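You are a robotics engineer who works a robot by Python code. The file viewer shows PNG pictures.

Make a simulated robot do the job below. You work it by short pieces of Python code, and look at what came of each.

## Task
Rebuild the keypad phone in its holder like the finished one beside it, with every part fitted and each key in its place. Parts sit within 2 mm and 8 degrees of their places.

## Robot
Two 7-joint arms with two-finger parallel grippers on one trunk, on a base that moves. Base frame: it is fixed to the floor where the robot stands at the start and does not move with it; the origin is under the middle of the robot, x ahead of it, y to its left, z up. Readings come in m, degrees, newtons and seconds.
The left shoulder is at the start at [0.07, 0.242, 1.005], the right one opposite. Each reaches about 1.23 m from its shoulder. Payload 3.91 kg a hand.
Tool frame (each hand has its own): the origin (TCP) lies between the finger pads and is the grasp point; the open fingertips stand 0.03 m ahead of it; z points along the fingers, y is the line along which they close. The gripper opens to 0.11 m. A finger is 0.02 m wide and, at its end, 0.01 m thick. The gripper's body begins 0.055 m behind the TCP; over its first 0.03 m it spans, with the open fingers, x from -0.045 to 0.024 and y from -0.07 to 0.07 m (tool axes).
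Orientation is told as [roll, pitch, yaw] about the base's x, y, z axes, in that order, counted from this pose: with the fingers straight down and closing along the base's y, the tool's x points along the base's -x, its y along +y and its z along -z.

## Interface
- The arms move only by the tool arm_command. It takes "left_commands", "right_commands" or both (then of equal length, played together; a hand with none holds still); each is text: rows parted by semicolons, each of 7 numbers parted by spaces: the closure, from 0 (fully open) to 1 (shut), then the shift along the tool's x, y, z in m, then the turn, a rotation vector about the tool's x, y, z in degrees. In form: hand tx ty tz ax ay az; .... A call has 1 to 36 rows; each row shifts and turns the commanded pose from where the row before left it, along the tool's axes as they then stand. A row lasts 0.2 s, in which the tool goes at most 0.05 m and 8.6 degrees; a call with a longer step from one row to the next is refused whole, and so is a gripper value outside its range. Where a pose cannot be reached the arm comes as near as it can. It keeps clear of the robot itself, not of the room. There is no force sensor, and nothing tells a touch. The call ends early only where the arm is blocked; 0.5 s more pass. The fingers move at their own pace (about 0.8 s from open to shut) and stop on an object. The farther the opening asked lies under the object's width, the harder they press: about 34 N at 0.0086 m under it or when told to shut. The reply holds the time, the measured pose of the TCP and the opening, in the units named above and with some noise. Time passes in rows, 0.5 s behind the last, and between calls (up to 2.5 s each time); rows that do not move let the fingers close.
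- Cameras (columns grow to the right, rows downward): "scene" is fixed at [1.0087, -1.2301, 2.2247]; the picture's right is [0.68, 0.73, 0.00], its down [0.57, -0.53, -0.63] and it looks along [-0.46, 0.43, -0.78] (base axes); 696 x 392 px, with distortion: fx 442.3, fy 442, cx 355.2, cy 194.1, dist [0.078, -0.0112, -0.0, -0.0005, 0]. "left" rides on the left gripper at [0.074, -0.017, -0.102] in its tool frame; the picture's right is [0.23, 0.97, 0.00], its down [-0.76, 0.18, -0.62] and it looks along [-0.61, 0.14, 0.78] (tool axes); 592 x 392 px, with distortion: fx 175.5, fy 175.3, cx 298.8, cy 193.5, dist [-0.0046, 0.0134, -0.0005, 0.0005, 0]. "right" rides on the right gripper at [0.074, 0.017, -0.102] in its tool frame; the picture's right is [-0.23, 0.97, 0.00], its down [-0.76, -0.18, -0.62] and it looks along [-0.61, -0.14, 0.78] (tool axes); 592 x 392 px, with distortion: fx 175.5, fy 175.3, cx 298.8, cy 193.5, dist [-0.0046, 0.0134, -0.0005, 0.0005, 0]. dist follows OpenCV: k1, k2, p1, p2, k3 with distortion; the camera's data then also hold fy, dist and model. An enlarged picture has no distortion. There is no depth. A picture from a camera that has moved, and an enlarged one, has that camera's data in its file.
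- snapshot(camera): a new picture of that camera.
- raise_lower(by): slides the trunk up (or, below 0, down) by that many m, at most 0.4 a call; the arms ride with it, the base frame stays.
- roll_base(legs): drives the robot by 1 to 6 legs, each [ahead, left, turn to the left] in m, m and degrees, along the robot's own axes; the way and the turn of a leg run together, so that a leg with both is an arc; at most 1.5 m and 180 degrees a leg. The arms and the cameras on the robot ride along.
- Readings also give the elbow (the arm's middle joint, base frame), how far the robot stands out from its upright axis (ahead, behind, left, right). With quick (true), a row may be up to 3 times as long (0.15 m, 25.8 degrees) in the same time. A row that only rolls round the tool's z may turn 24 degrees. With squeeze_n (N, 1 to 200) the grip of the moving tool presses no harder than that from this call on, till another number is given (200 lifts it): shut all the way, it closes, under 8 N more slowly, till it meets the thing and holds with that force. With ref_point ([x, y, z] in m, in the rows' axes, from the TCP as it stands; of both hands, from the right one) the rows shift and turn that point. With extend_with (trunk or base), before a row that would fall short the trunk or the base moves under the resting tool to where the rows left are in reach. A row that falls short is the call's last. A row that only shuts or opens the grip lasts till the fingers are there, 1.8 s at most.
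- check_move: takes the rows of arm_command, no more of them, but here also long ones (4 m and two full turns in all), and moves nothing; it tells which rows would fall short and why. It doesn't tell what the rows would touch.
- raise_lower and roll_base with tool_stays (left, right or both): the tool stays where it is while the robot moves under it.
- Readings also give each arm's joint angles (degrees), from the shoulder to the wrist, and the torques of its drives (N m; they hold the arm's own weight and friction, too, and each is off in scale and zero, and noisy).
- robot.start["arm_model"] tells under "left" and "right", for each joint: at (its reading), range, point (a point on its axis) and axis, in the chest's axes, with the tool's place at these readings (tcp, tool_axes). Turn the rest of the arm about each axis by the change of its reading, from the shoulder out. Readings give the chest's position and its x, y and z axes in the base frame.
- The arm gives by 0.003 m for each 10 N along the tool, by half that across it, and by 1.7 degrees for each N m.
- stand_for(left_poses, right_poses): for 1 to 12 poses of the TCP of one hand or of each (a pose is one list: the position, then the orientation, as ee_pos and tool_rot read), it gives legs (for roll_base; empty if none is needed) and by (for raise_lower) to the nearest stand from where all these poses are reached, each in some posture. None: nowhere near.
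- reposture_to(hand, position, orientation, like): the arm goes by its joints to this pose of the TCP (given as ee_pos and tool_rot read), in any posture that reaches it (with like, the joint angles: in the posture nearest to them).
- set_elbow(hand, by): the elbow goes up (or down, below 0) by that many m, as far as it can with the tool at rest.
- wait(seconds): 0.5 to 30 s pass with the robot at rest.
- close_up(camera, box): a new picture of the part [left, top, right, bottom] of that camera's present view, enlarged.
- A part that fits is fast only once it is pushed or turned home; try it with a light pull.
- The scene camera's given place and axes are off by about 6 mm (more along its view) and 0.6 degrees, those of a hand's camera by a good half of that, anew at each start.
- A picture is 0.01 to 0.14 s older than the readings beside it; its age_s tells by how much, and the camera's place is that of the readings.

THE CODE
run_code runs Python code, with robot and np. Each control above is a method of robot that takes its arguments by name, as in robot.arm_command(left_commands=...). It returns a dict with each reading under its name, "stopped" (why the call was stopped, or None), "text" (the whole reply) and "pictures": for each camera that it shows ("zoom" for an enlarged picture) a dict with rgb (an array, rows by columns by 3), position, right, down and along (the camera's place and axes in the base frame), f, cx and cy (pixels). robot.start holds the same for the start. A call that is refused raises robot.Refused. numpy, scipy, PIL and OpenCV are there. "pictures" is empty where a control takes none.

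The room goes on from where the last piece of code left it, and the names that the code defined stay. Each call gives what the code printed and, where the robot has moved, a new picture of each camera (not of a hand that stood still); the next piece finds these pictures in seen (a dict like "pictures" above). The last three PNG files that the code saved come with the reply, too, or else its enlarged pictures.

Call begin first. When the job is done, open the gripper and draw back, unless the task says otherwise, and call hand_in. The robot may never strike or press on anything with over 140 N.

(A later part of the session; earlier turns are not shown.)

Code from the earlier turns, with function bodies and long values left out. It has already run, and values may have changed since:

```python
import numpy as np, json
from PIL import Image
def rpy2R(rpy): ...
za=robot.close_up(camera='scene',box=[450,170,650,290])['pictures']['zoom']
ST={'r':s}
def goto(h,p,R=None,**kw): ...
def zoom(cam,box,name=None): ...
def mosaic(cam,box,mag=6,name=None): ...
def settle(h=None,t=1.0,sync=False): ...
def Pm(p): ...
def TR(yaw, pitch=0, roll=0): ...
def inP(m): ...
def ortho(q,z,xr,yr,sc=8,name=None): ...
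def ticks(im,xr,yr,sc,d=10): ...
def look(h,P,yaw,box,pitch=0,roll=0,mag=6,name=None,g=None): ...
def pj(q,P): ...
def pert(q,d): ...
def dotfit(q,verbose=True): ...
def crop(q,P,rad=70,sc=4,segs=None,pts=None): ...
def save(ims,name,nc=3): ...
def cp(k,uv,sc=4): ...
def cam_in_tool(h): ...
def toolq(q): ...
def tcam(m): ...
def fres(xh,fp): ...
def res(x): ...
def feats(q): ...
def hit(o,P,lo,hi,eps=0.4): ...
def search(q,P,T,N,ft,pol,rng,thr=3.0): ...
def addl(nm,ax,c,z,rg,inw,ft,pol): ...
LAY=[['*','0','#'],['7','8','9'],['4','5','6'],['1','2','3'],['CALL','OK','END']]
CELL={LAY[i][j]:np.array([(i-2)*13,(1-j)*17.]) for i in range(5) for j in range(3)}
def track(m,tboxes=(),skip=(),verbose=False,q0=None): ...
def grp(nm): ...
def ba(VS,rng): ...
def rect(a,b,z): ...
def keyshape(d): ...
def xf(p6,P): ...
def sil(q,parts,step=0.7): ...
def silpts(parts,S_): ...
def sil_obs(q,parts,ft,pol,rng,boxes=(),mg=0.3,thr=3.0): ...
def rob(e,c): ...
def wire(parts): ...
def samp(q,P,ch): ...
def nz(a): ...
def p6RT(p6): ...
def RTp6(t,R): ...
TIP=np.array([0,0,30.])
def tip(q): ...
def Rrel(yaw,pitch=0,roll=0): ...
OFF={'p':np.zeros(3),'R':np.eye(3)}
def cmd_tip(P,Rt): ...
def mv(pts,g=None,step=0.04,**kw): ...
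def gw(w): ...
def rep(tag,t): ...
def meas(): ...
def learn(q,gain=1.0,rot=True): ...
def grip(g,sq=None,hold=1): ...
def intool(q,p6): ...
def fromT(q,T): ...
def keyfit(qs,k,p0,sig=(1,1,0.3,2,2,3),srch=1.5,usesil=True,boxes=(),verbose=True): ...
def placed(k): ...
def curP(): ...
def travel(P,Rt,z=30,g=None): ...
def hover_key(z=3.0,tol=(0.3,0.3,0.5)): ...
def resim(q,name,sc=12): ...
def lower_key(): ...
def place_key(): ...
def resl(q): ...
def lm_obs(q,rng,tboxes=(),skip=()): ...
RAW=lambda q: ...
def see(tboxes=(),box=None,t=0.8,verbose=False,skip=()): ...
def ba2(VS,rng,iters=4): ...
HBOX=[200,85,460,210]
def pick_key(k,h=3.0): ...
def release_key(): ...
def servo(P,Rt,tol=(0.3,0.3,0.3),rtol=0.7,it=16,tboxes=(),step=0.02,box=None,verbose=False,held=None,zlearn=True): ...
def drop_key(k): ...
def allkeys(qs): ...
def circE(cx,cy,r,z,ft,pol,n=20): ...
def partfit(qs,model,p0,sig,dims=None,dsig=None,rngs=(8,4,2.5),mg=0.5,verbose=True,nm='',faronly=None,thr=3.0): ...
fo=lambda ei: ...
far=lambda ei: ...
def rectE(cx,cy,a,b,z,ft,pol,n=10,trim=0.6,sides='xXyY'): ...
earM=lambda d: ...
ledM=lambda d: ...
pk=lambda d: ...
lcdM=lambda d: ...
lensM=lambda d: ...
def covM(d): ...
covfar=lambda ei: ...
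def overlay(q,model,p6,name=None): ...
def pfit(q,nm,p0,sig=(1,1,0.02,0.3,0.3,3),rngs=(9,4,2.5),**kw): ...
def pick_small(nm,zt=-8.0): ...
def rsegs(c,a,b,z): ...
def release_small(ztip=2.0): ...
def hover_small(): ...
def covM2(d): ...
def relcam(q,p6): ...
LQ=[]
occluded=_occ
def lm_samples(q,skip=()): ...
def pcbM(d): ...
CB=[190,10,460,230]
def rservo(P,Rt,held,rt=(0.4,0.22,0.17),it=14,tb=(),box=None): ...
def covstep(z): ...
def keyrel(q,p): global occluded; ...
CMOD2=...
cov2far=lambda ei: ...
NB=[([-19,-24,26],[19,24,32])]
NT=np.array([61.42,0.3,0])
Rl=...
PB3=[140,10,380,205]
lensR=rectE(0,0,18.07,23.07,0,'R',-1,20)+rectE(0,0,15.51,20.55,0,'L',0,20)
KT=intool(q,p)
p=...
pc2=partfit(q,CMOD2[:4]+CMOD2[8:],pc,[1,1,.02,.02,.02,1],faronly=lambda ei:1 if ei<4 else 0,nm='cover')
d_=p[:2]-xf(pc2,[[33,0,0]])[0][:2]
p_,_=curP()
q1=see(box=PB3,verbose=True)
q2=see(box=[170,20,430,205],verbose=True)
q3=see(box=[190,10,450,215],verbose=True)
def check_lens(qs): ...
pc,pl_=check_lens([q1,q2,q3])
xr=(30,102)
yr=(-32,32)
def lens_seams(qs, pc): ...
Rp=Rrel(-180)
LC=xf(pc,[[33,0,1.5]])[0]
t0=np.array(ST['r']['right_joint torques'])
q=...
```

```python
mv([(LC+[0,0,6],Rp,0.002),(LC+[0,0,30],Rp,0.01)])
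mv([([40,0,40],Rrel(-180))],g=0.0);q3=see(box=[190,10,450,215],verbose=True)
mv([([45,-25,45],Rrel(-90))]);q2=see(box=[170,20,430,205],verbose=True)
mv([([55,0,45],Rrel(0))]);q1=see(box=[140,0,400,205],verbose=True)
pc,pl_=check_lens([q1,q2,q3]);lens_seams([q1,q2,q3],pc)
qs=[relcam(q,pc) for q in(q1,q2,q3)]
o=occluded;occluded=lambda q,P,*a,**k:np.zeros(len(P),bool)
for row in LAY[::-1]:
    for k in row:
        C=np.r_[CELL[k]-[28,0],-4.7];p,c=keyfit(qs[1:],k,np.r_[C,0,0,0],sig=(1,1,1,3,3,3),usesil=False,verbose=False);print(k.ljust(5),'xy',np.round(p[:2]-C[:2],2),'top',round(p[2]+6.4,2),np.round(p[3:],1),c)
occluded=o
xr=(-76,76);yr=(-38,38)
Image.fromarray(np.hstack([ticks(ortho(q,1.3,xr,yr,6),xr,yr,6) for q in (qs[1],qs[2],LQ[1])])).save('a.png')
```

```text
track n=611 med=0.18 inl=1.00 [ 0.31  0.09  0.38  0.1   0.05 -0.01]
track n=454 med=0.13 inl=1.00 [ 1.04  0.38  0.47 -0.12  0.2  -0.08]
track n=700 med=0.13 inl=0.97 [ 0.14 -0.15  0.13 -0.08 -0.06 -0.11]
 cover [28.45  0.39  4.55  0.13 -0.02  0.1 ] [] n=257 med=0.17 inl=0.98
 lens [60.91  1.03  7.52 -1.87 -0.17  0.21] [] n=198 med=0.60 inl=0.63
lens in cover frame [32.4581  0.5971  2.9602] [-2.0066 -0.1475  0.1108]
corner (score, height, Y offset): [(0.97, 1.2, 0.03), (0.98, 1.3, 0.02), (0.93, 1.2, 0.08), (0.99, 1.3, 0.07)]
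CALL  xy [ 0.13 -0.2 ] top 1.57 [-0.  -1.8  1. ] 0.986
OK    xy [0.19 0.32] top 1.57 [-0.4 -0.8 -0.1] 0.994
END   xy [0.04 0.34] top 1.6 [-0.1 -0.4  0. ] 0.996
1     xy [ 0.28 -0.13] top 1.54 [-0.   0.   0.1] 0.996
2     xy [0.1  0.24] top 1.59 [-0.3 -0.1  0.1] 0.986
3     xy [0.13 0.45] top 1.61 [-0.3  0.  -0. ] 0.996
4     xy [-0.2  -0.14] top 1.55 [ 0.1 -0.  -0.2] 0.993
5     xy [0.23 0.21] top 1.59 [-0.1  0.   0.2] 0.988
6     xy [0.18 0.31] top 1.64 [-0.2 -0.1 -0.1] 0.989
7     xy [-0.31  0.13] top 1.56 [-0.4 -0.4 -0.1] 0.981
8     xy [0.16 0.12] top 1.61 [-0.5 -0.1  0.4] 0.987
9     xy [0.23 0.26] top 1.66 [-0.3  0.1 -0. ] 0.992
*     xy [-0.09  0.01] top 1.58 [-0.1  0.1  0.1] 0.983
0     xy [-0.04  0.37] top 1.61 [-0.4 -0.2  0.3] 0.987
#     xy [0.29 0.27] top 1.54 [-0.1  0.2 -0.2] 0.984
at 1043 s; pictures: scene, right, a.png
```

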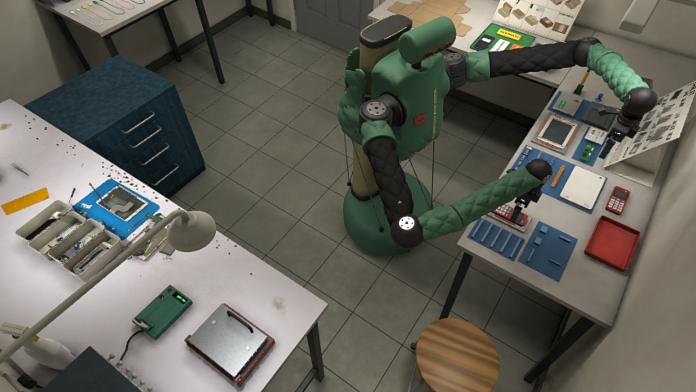

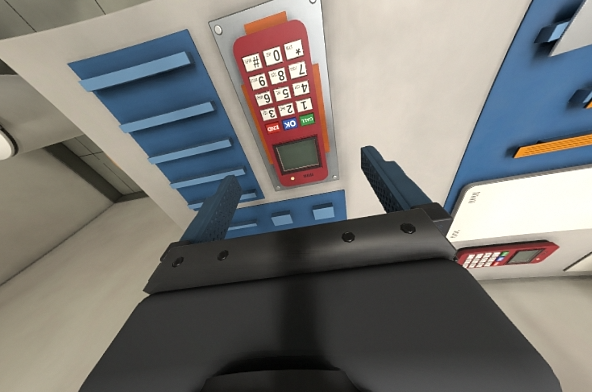

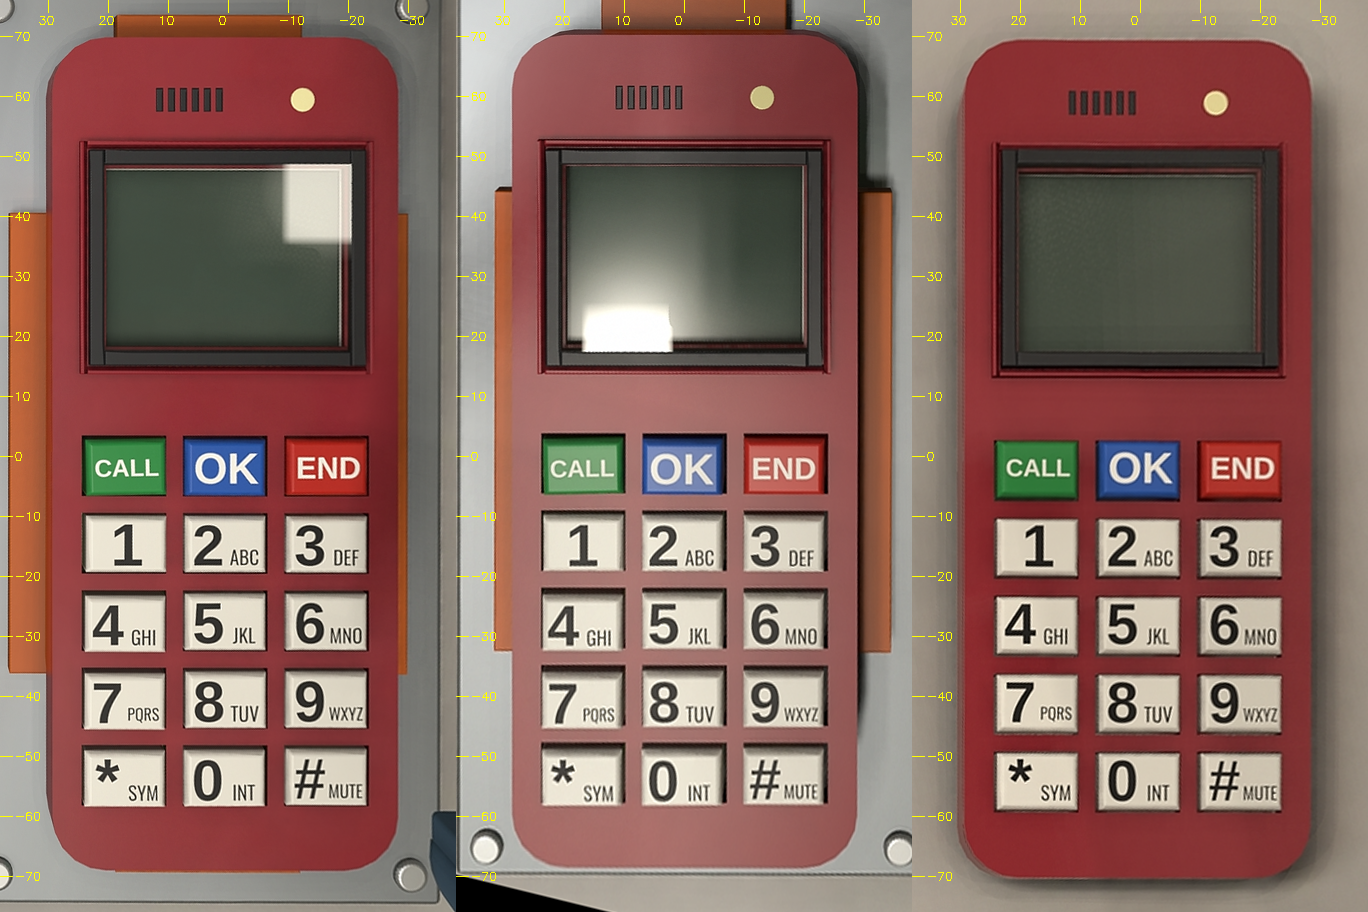

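```python
save([ticks(ortho(q,-1.45,(44,54),(-26,26),14),(44,54),(-26,26),14,2) for q in (qs[0],qs[1],LQ[0],LQ[1])],'a.png',2)
def prof(q,ax,lo,hi,z=-1.45):
    s_=np.arange(lo,hi,0.05)
    P=np.array([[[a,t,z] if ax==0 else [33+t,a,z] for t in np.linspace(-8,8,15)] for a in s_]).reshape(-1,3)
    v=samp(q,P,'G').reshape(len(s_),-1).mean(1);g=np.gradient(v)*np.sign(hi+lo);return round(float(s_[np.argmax(g)]),2),round(float(g.max()),2)
print('+X screen edge (48 nominal): mine',prof(qs[0],0,47,49),prof(qs[1],0,47,49),'sample',prof(LQ[0],0,47,49),prof(LQ[1],0,47,49))
print('-Y screen edge (-20): mine',prof(qs[1],1,-21,-19),prof(qs[0],1,-21,-19),'sample',prof(LQ[0],1,-21,-19),prof(LQ[1],1,-21,-19))
print('+Y screen edge (20): mine',prof(qs[2],1,19,21))
```

```text
+X screen edge (48 nominal): mine (47.75, 8.02) (47.8, 17.04) sample (48.8, 1.08) (48.8, 2.29)
-Y screen edge (-20): mine (-19.7, 9.2) (-19.75, 9.86) sample (-19.65, 0.97) (-20.7, 0.81)
+Y screen edge (20): mine (20.35, 4.55)
at 1043 s; pictures: a.png
```

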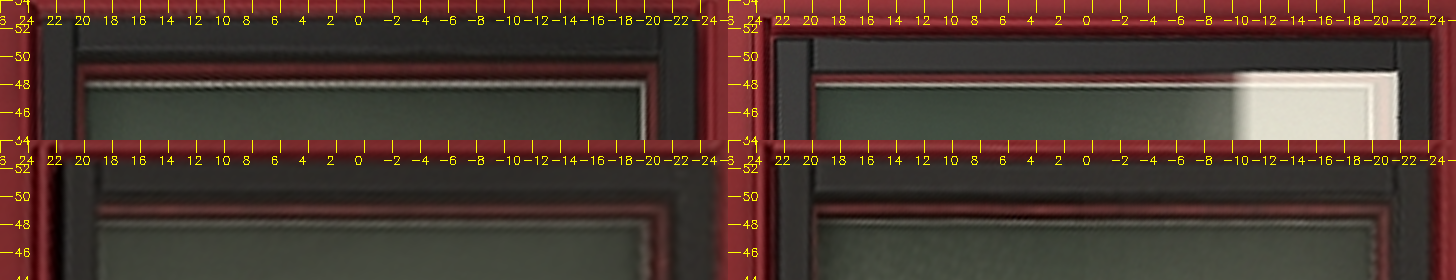

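```python
m=mosaic('left',[375,110,592,315],6)
Image.fromarray(m['rgb'][::-1,::-1]).save('a.png')
```

```text
at 1043 s; pictures: a.png
```

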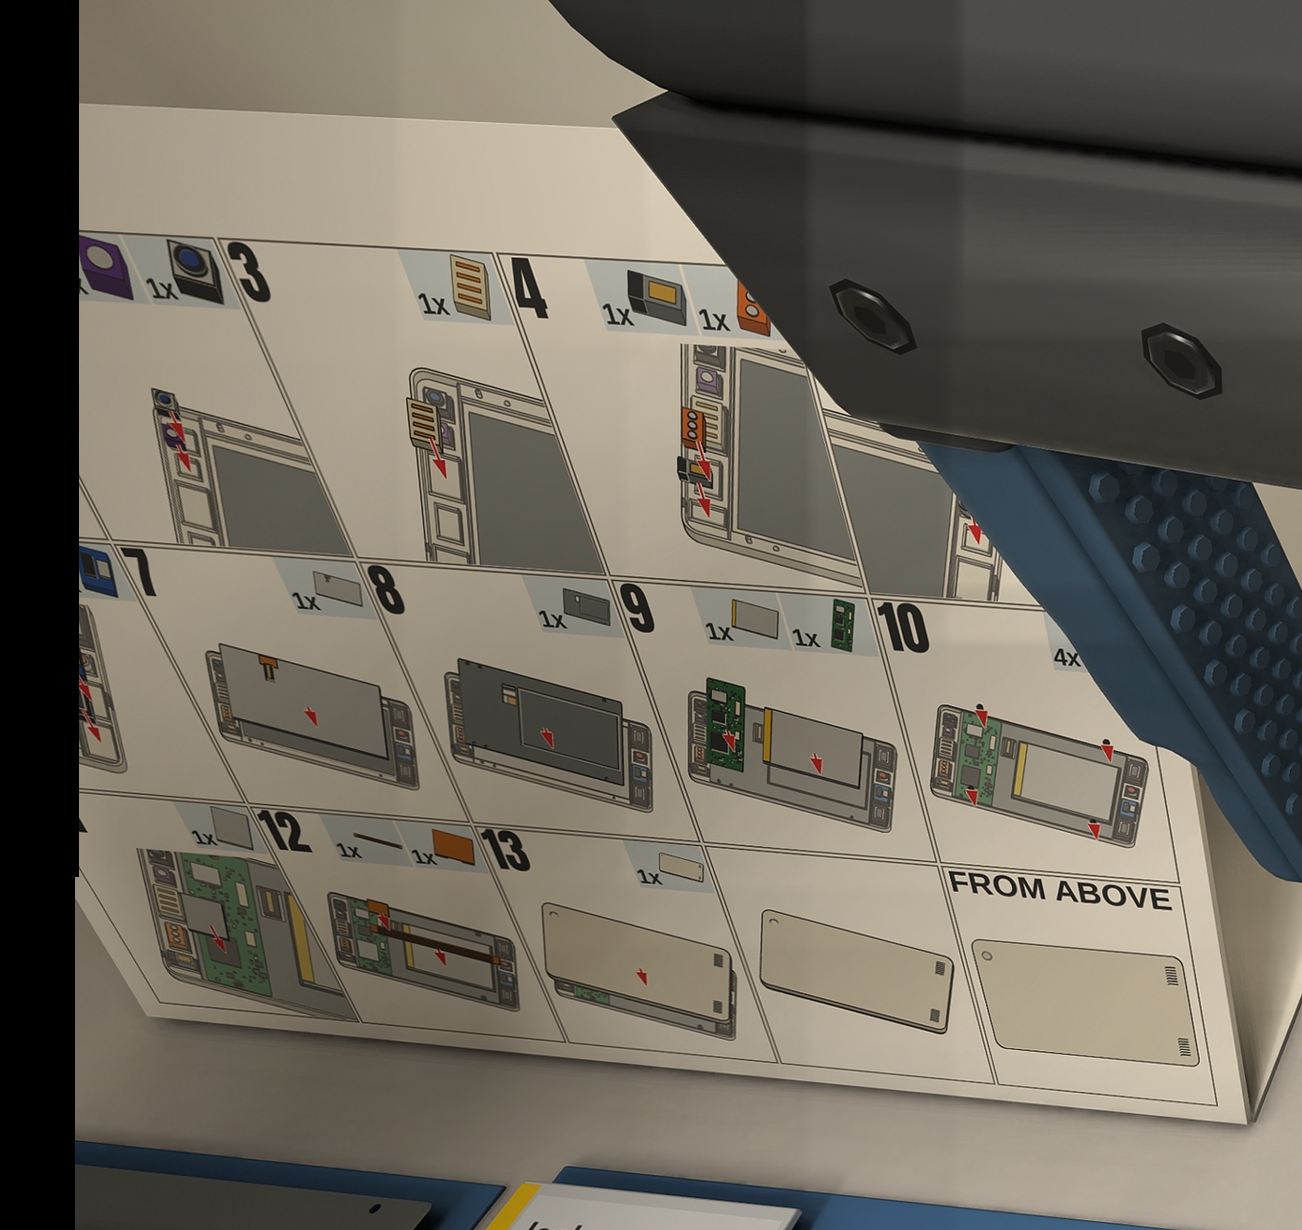

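```python
Rp=Rrel(-90);KC=xf(pc,[[-8.5,-17,1.6]])[0];print(KC)
mv([(KC+[0,0,30],Rp)],g=1.0,squeeze_n=5)
q=servo(KC+[0,0,4],Rp,tol=(0.7,0.7,0.5),box=HBOX,step=0.006)
t0=np.array(ST['r']['right_joint torques'])
for dz in(0,-3,-6):
    mv([(KC+[0,0,dz],Rp)],step=0.001);q=see(box=HBOX);print(dz,tip(q)[0],np.array(ST['r']['right_joint torques'])-t0)
mv([(KC+[0,0,6],Rp,0.002),(KC+[0,0,30],Rp,0.01)])
def final_views():
    mv([([45,-25,45],Rrel(-90))],g=0.0);q2=see(box=[170,20,430,205],verbose=True)
    mv([([40,0,40],Rrel(-180))]);q3=see(box=[190,10,450,215],verbose=True)
    pc=partfit([q2,q3],CMOD2[:4]+CMOD2[8:],[28.3,0.1,4.4,0,0,0.3],[1]*6,faronly=lambda ei:1 if ei<4 else 0,nm='cover')
    qs=[relcam(q,pc) for q in(q2,q3)]
    global occluded
    o=occluded;occluded=lambda q,P,*a,**k:np.zeros(len(P),bool)
    try:
        for row in LAY[::-1]:
            for k in row:
                C=np.r_[CELL[k]-[28,0],-4.7];p,c=keyfit(qs,k,np.r_[C,0,0,0],sig=(1,1,1,3,3,3),usesil=False,verbose=False);print(k.ljust(5),'xy',np.round(p[:2]-C[:2],2),'top',round(p[2]+6.4,2),np.round(p[3:],1),c)
    finally: occluded=o
    lens_seams([q2,q3],pc)
    xr=(-76,76);yr=(-38,38)
    Image.fromarray(np.hstack([ticks(ortho(q,1.3,xr,yr,6),xr,yr,6) for q in qs])).save('a.png');return pc,qs
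pc,qs=final_views()
```

```text
[ 19.978  -16.6297   6.105 ]
 servo 2 err [-0.08 -0.19  0.32] [-0.25  0.42  0.12] fit n=241 med=0.15 inl=0.97 d [0.6 0.4 0.1]
0 [ 20.2018 -16.9321   6.9357] [-0.4   0.05 -1.03 -0.91 -0.33  0.25  0.08]
-3 [ 20.211  -16.9079   6.796 ] [-4.17 -1.25 -4.97  0.11 -0.47 -0.13  0.21]
-6 [ 20.2331 -16.9345   6.6557] [-7.96 -1.15 -8.08 -0.79 -0.42 -0.29 -0.05]
track n=467 med=0.16 inl=1.00 [-0.13  1.21  0.33 -0.17  0.13 -0.13]
track n=610 med=0.18 inl=1.00 [-0.28 -0.11  0.12  0.08 -0.04 -0.09]
 cover [28.45  0.38  4.75  0.43  0.11  0.09] [] n=151 med=0.19 inl=0.97
CALL  xy [ 0.22 -0.3 ] top 1.34 [-0.7 -2.2  1.2] 0.985
OK    xy [0.24 0.27] top 1.41 [-0.6 -0.7 -0. ] 0.992
END   xy [0.35 0.17] top 1.52 [-0.4 -0.6 -0. ] 0.996
1     xy [ 0.36 -0.2 ] top 1.31 [-0.3 -0.1  0. ] 0.994
2     xy [0.16 0.18] top 1.4 [-0.5 -0.2  0.1] 0.982
3     xy [0.4  0.28] top 1.51 [-0.5 -0.1 -0. ] 0.996
4     xy [-0.17 -0.2 ] top 1.23 [ 0.1  0.1 -0.3] 0.99
5     xy [0.3  0.15] top 1.37 [-0.3 -0.1  0.2] 0.985
6     xy [0.26 0.25] top 1.5 [-0.4 -0.3 -0.1] 0.989
7     xy [-0.27  0.07] top 1.21 [-0.5 -0.5 -0. ] 0.978
8     xy [0.23 0.04] top 1.36 [-0.8 -0.3  0.5] 0.985
9     xy [0.31 0.19] top 1.48 [-0.5 -0.1 -0. ] 0.992
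*     xy [-0.06 -0.09] top 1.18 [-0.5 -0.   0.2] 0.977
0     xy [0.01 0.3 ] top 1.32 [-0.5 -0.2  0.4] 0.986
#     xy [0.36 0.18] top 1.34 [-0.4  0.1 -0.2] 0.984
corner (score, height, Y offset): [(0.95, 1.0, -0.02), (0.98, 1.1, 0.02), (0.94, 0.9, 0.08), (0.99, 1.1, 0.07)]
at 1066 s; pictures: scene, right, a.png
```

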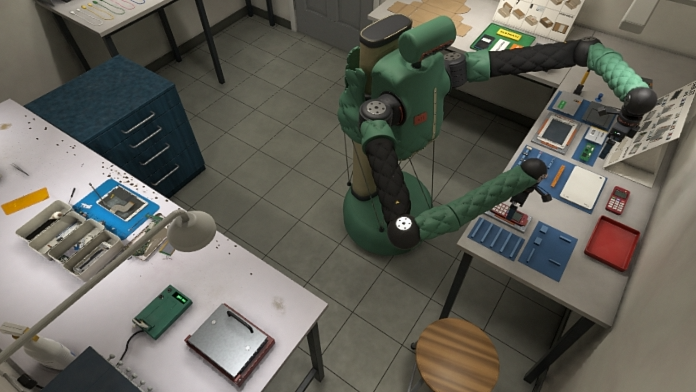

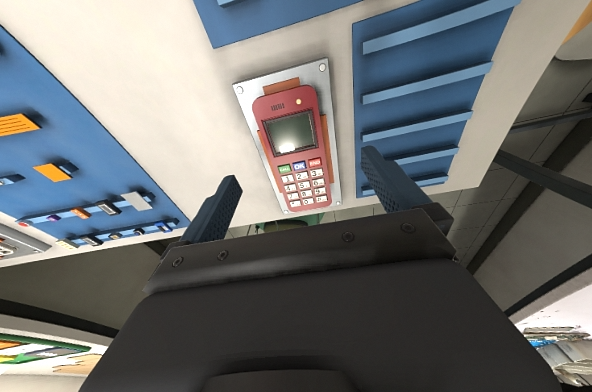

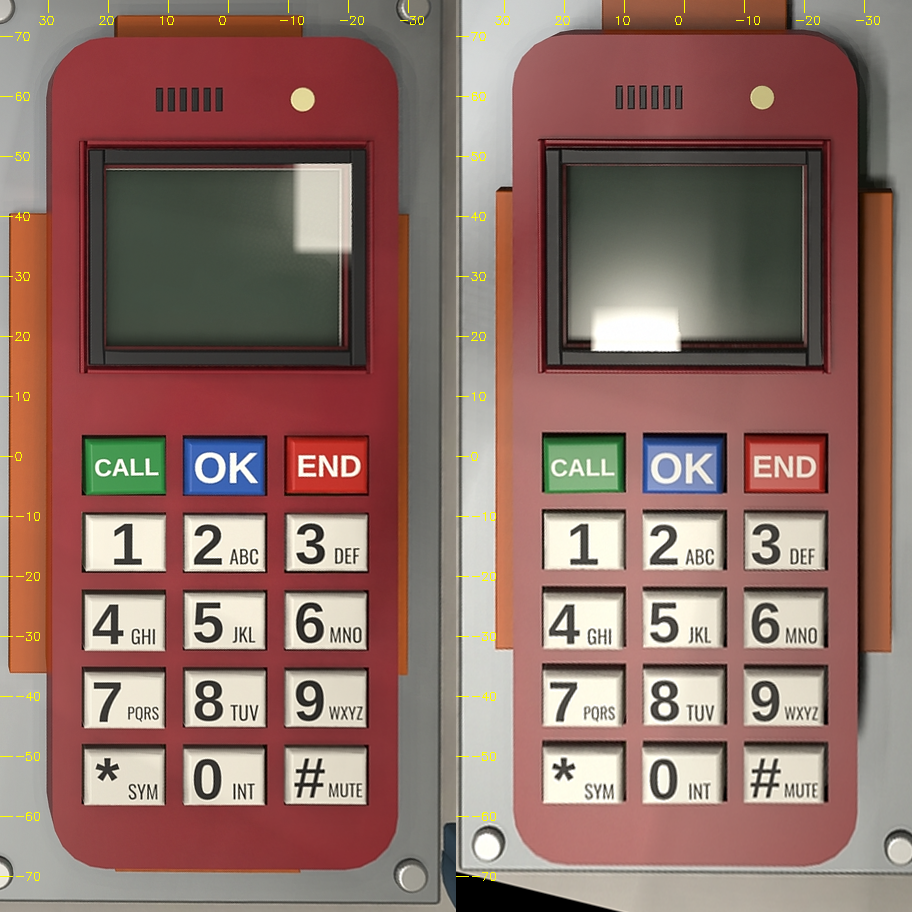

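```python
mv([([30,0,130],Rrel(-180))],step=0.03)
goto('right',[0.58,-0.30,1.10],rpy2R([0,0,-60]),g=0.0,step=0.035);settle(t=2.0)
print(ST['r']['text'])
z=zoom('scene',[450,170,650,290]);Image.fromarray(np.vstack([za['rgb'],z['rgb']])).save('a.png')
zoom('scene',[475,190,545,240],'b.png');
```

```text
clock: 1072.6
left_ee_pos: [0.798, 0.2488, 1.0796]
left_tool_rot: [0.1, -0.2, 5.2]
left_width: 0.1101
left_joint angles: [107.5, 45.0, -85.5, 93.9, 103.3, -105.3, 56.4]
left_joint torques: [44.45, -2.88, 19.87, -1.1, -0.13, -0.42, -0.12]
left_elbow: [0.4594, 0.6007, 1.1357]
right_ee_pos: [0.5784, -0.2991, 1.0946]
right_tool_rot: [0.1, 0.2, -60.1]
right_width: 0.1099
right_joint angles: [109.5, 62.2, -77.9, 121.5, -66.1, 109.2, -55.5]
right_joint torques: [30.82, -7.97, 16.35, -6.35, 0.14, -0.14, -0.14]
right_elbow: [0.3342, -0.7029, 1.1098]
trunk travel left (down, up): [-0.454, 0.486]
robot x, y, heading: [0.0041, -0.0025, 0.0]
stands out: [0.86, 0.27, 0.685, 0.792]
chest position: [0.0091, -0.0021, 1.0082]
chest axes: [[1.0, 0.0, -0.0089], [0.0, 1.0, 0.0007], [0.0089, -0.0007, 1.0]]
at 1073 s; pictures: scene, right, a.png, b.png
```

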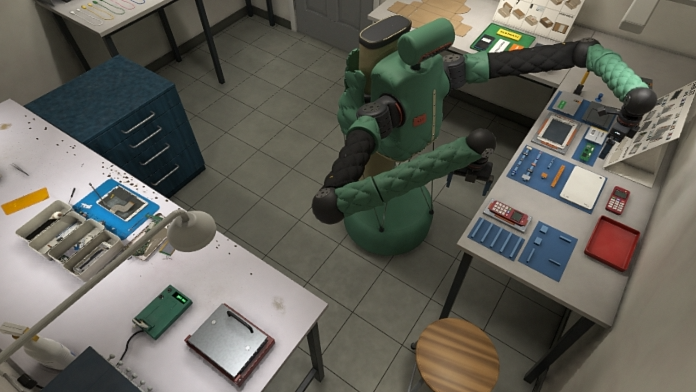

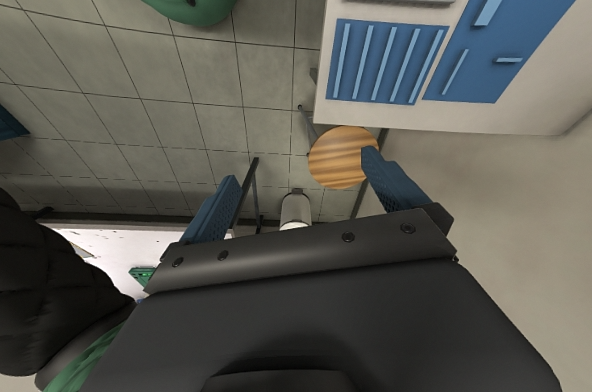

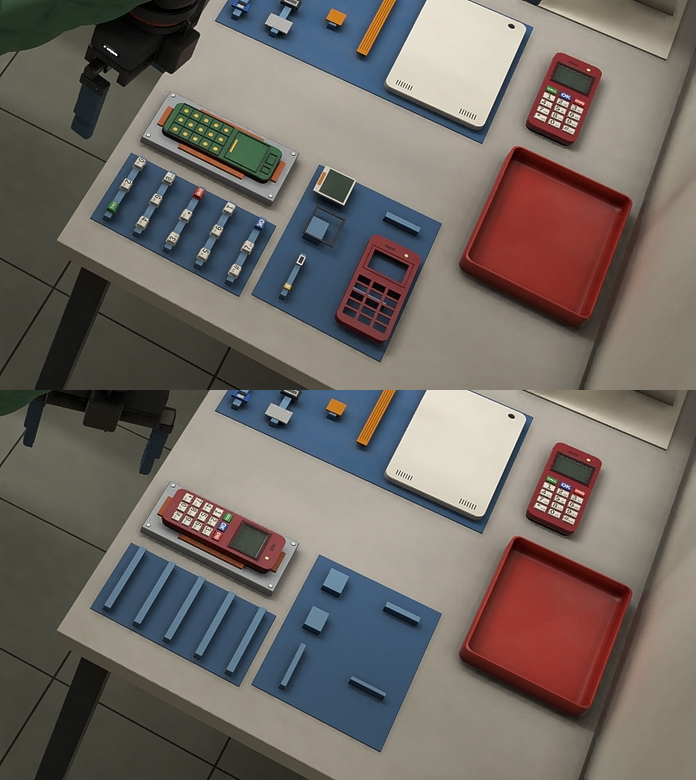

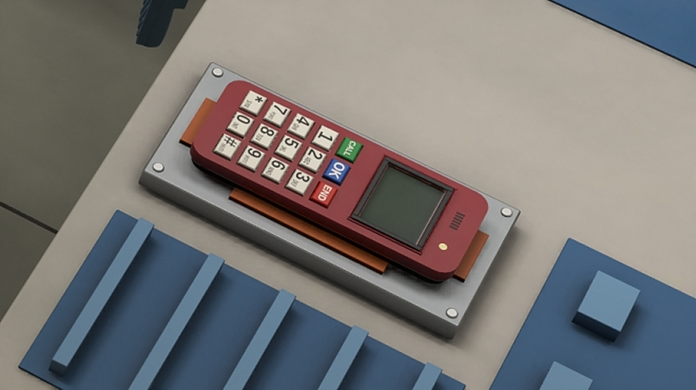

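Request:
hand_in()

```text
Handed in.
```

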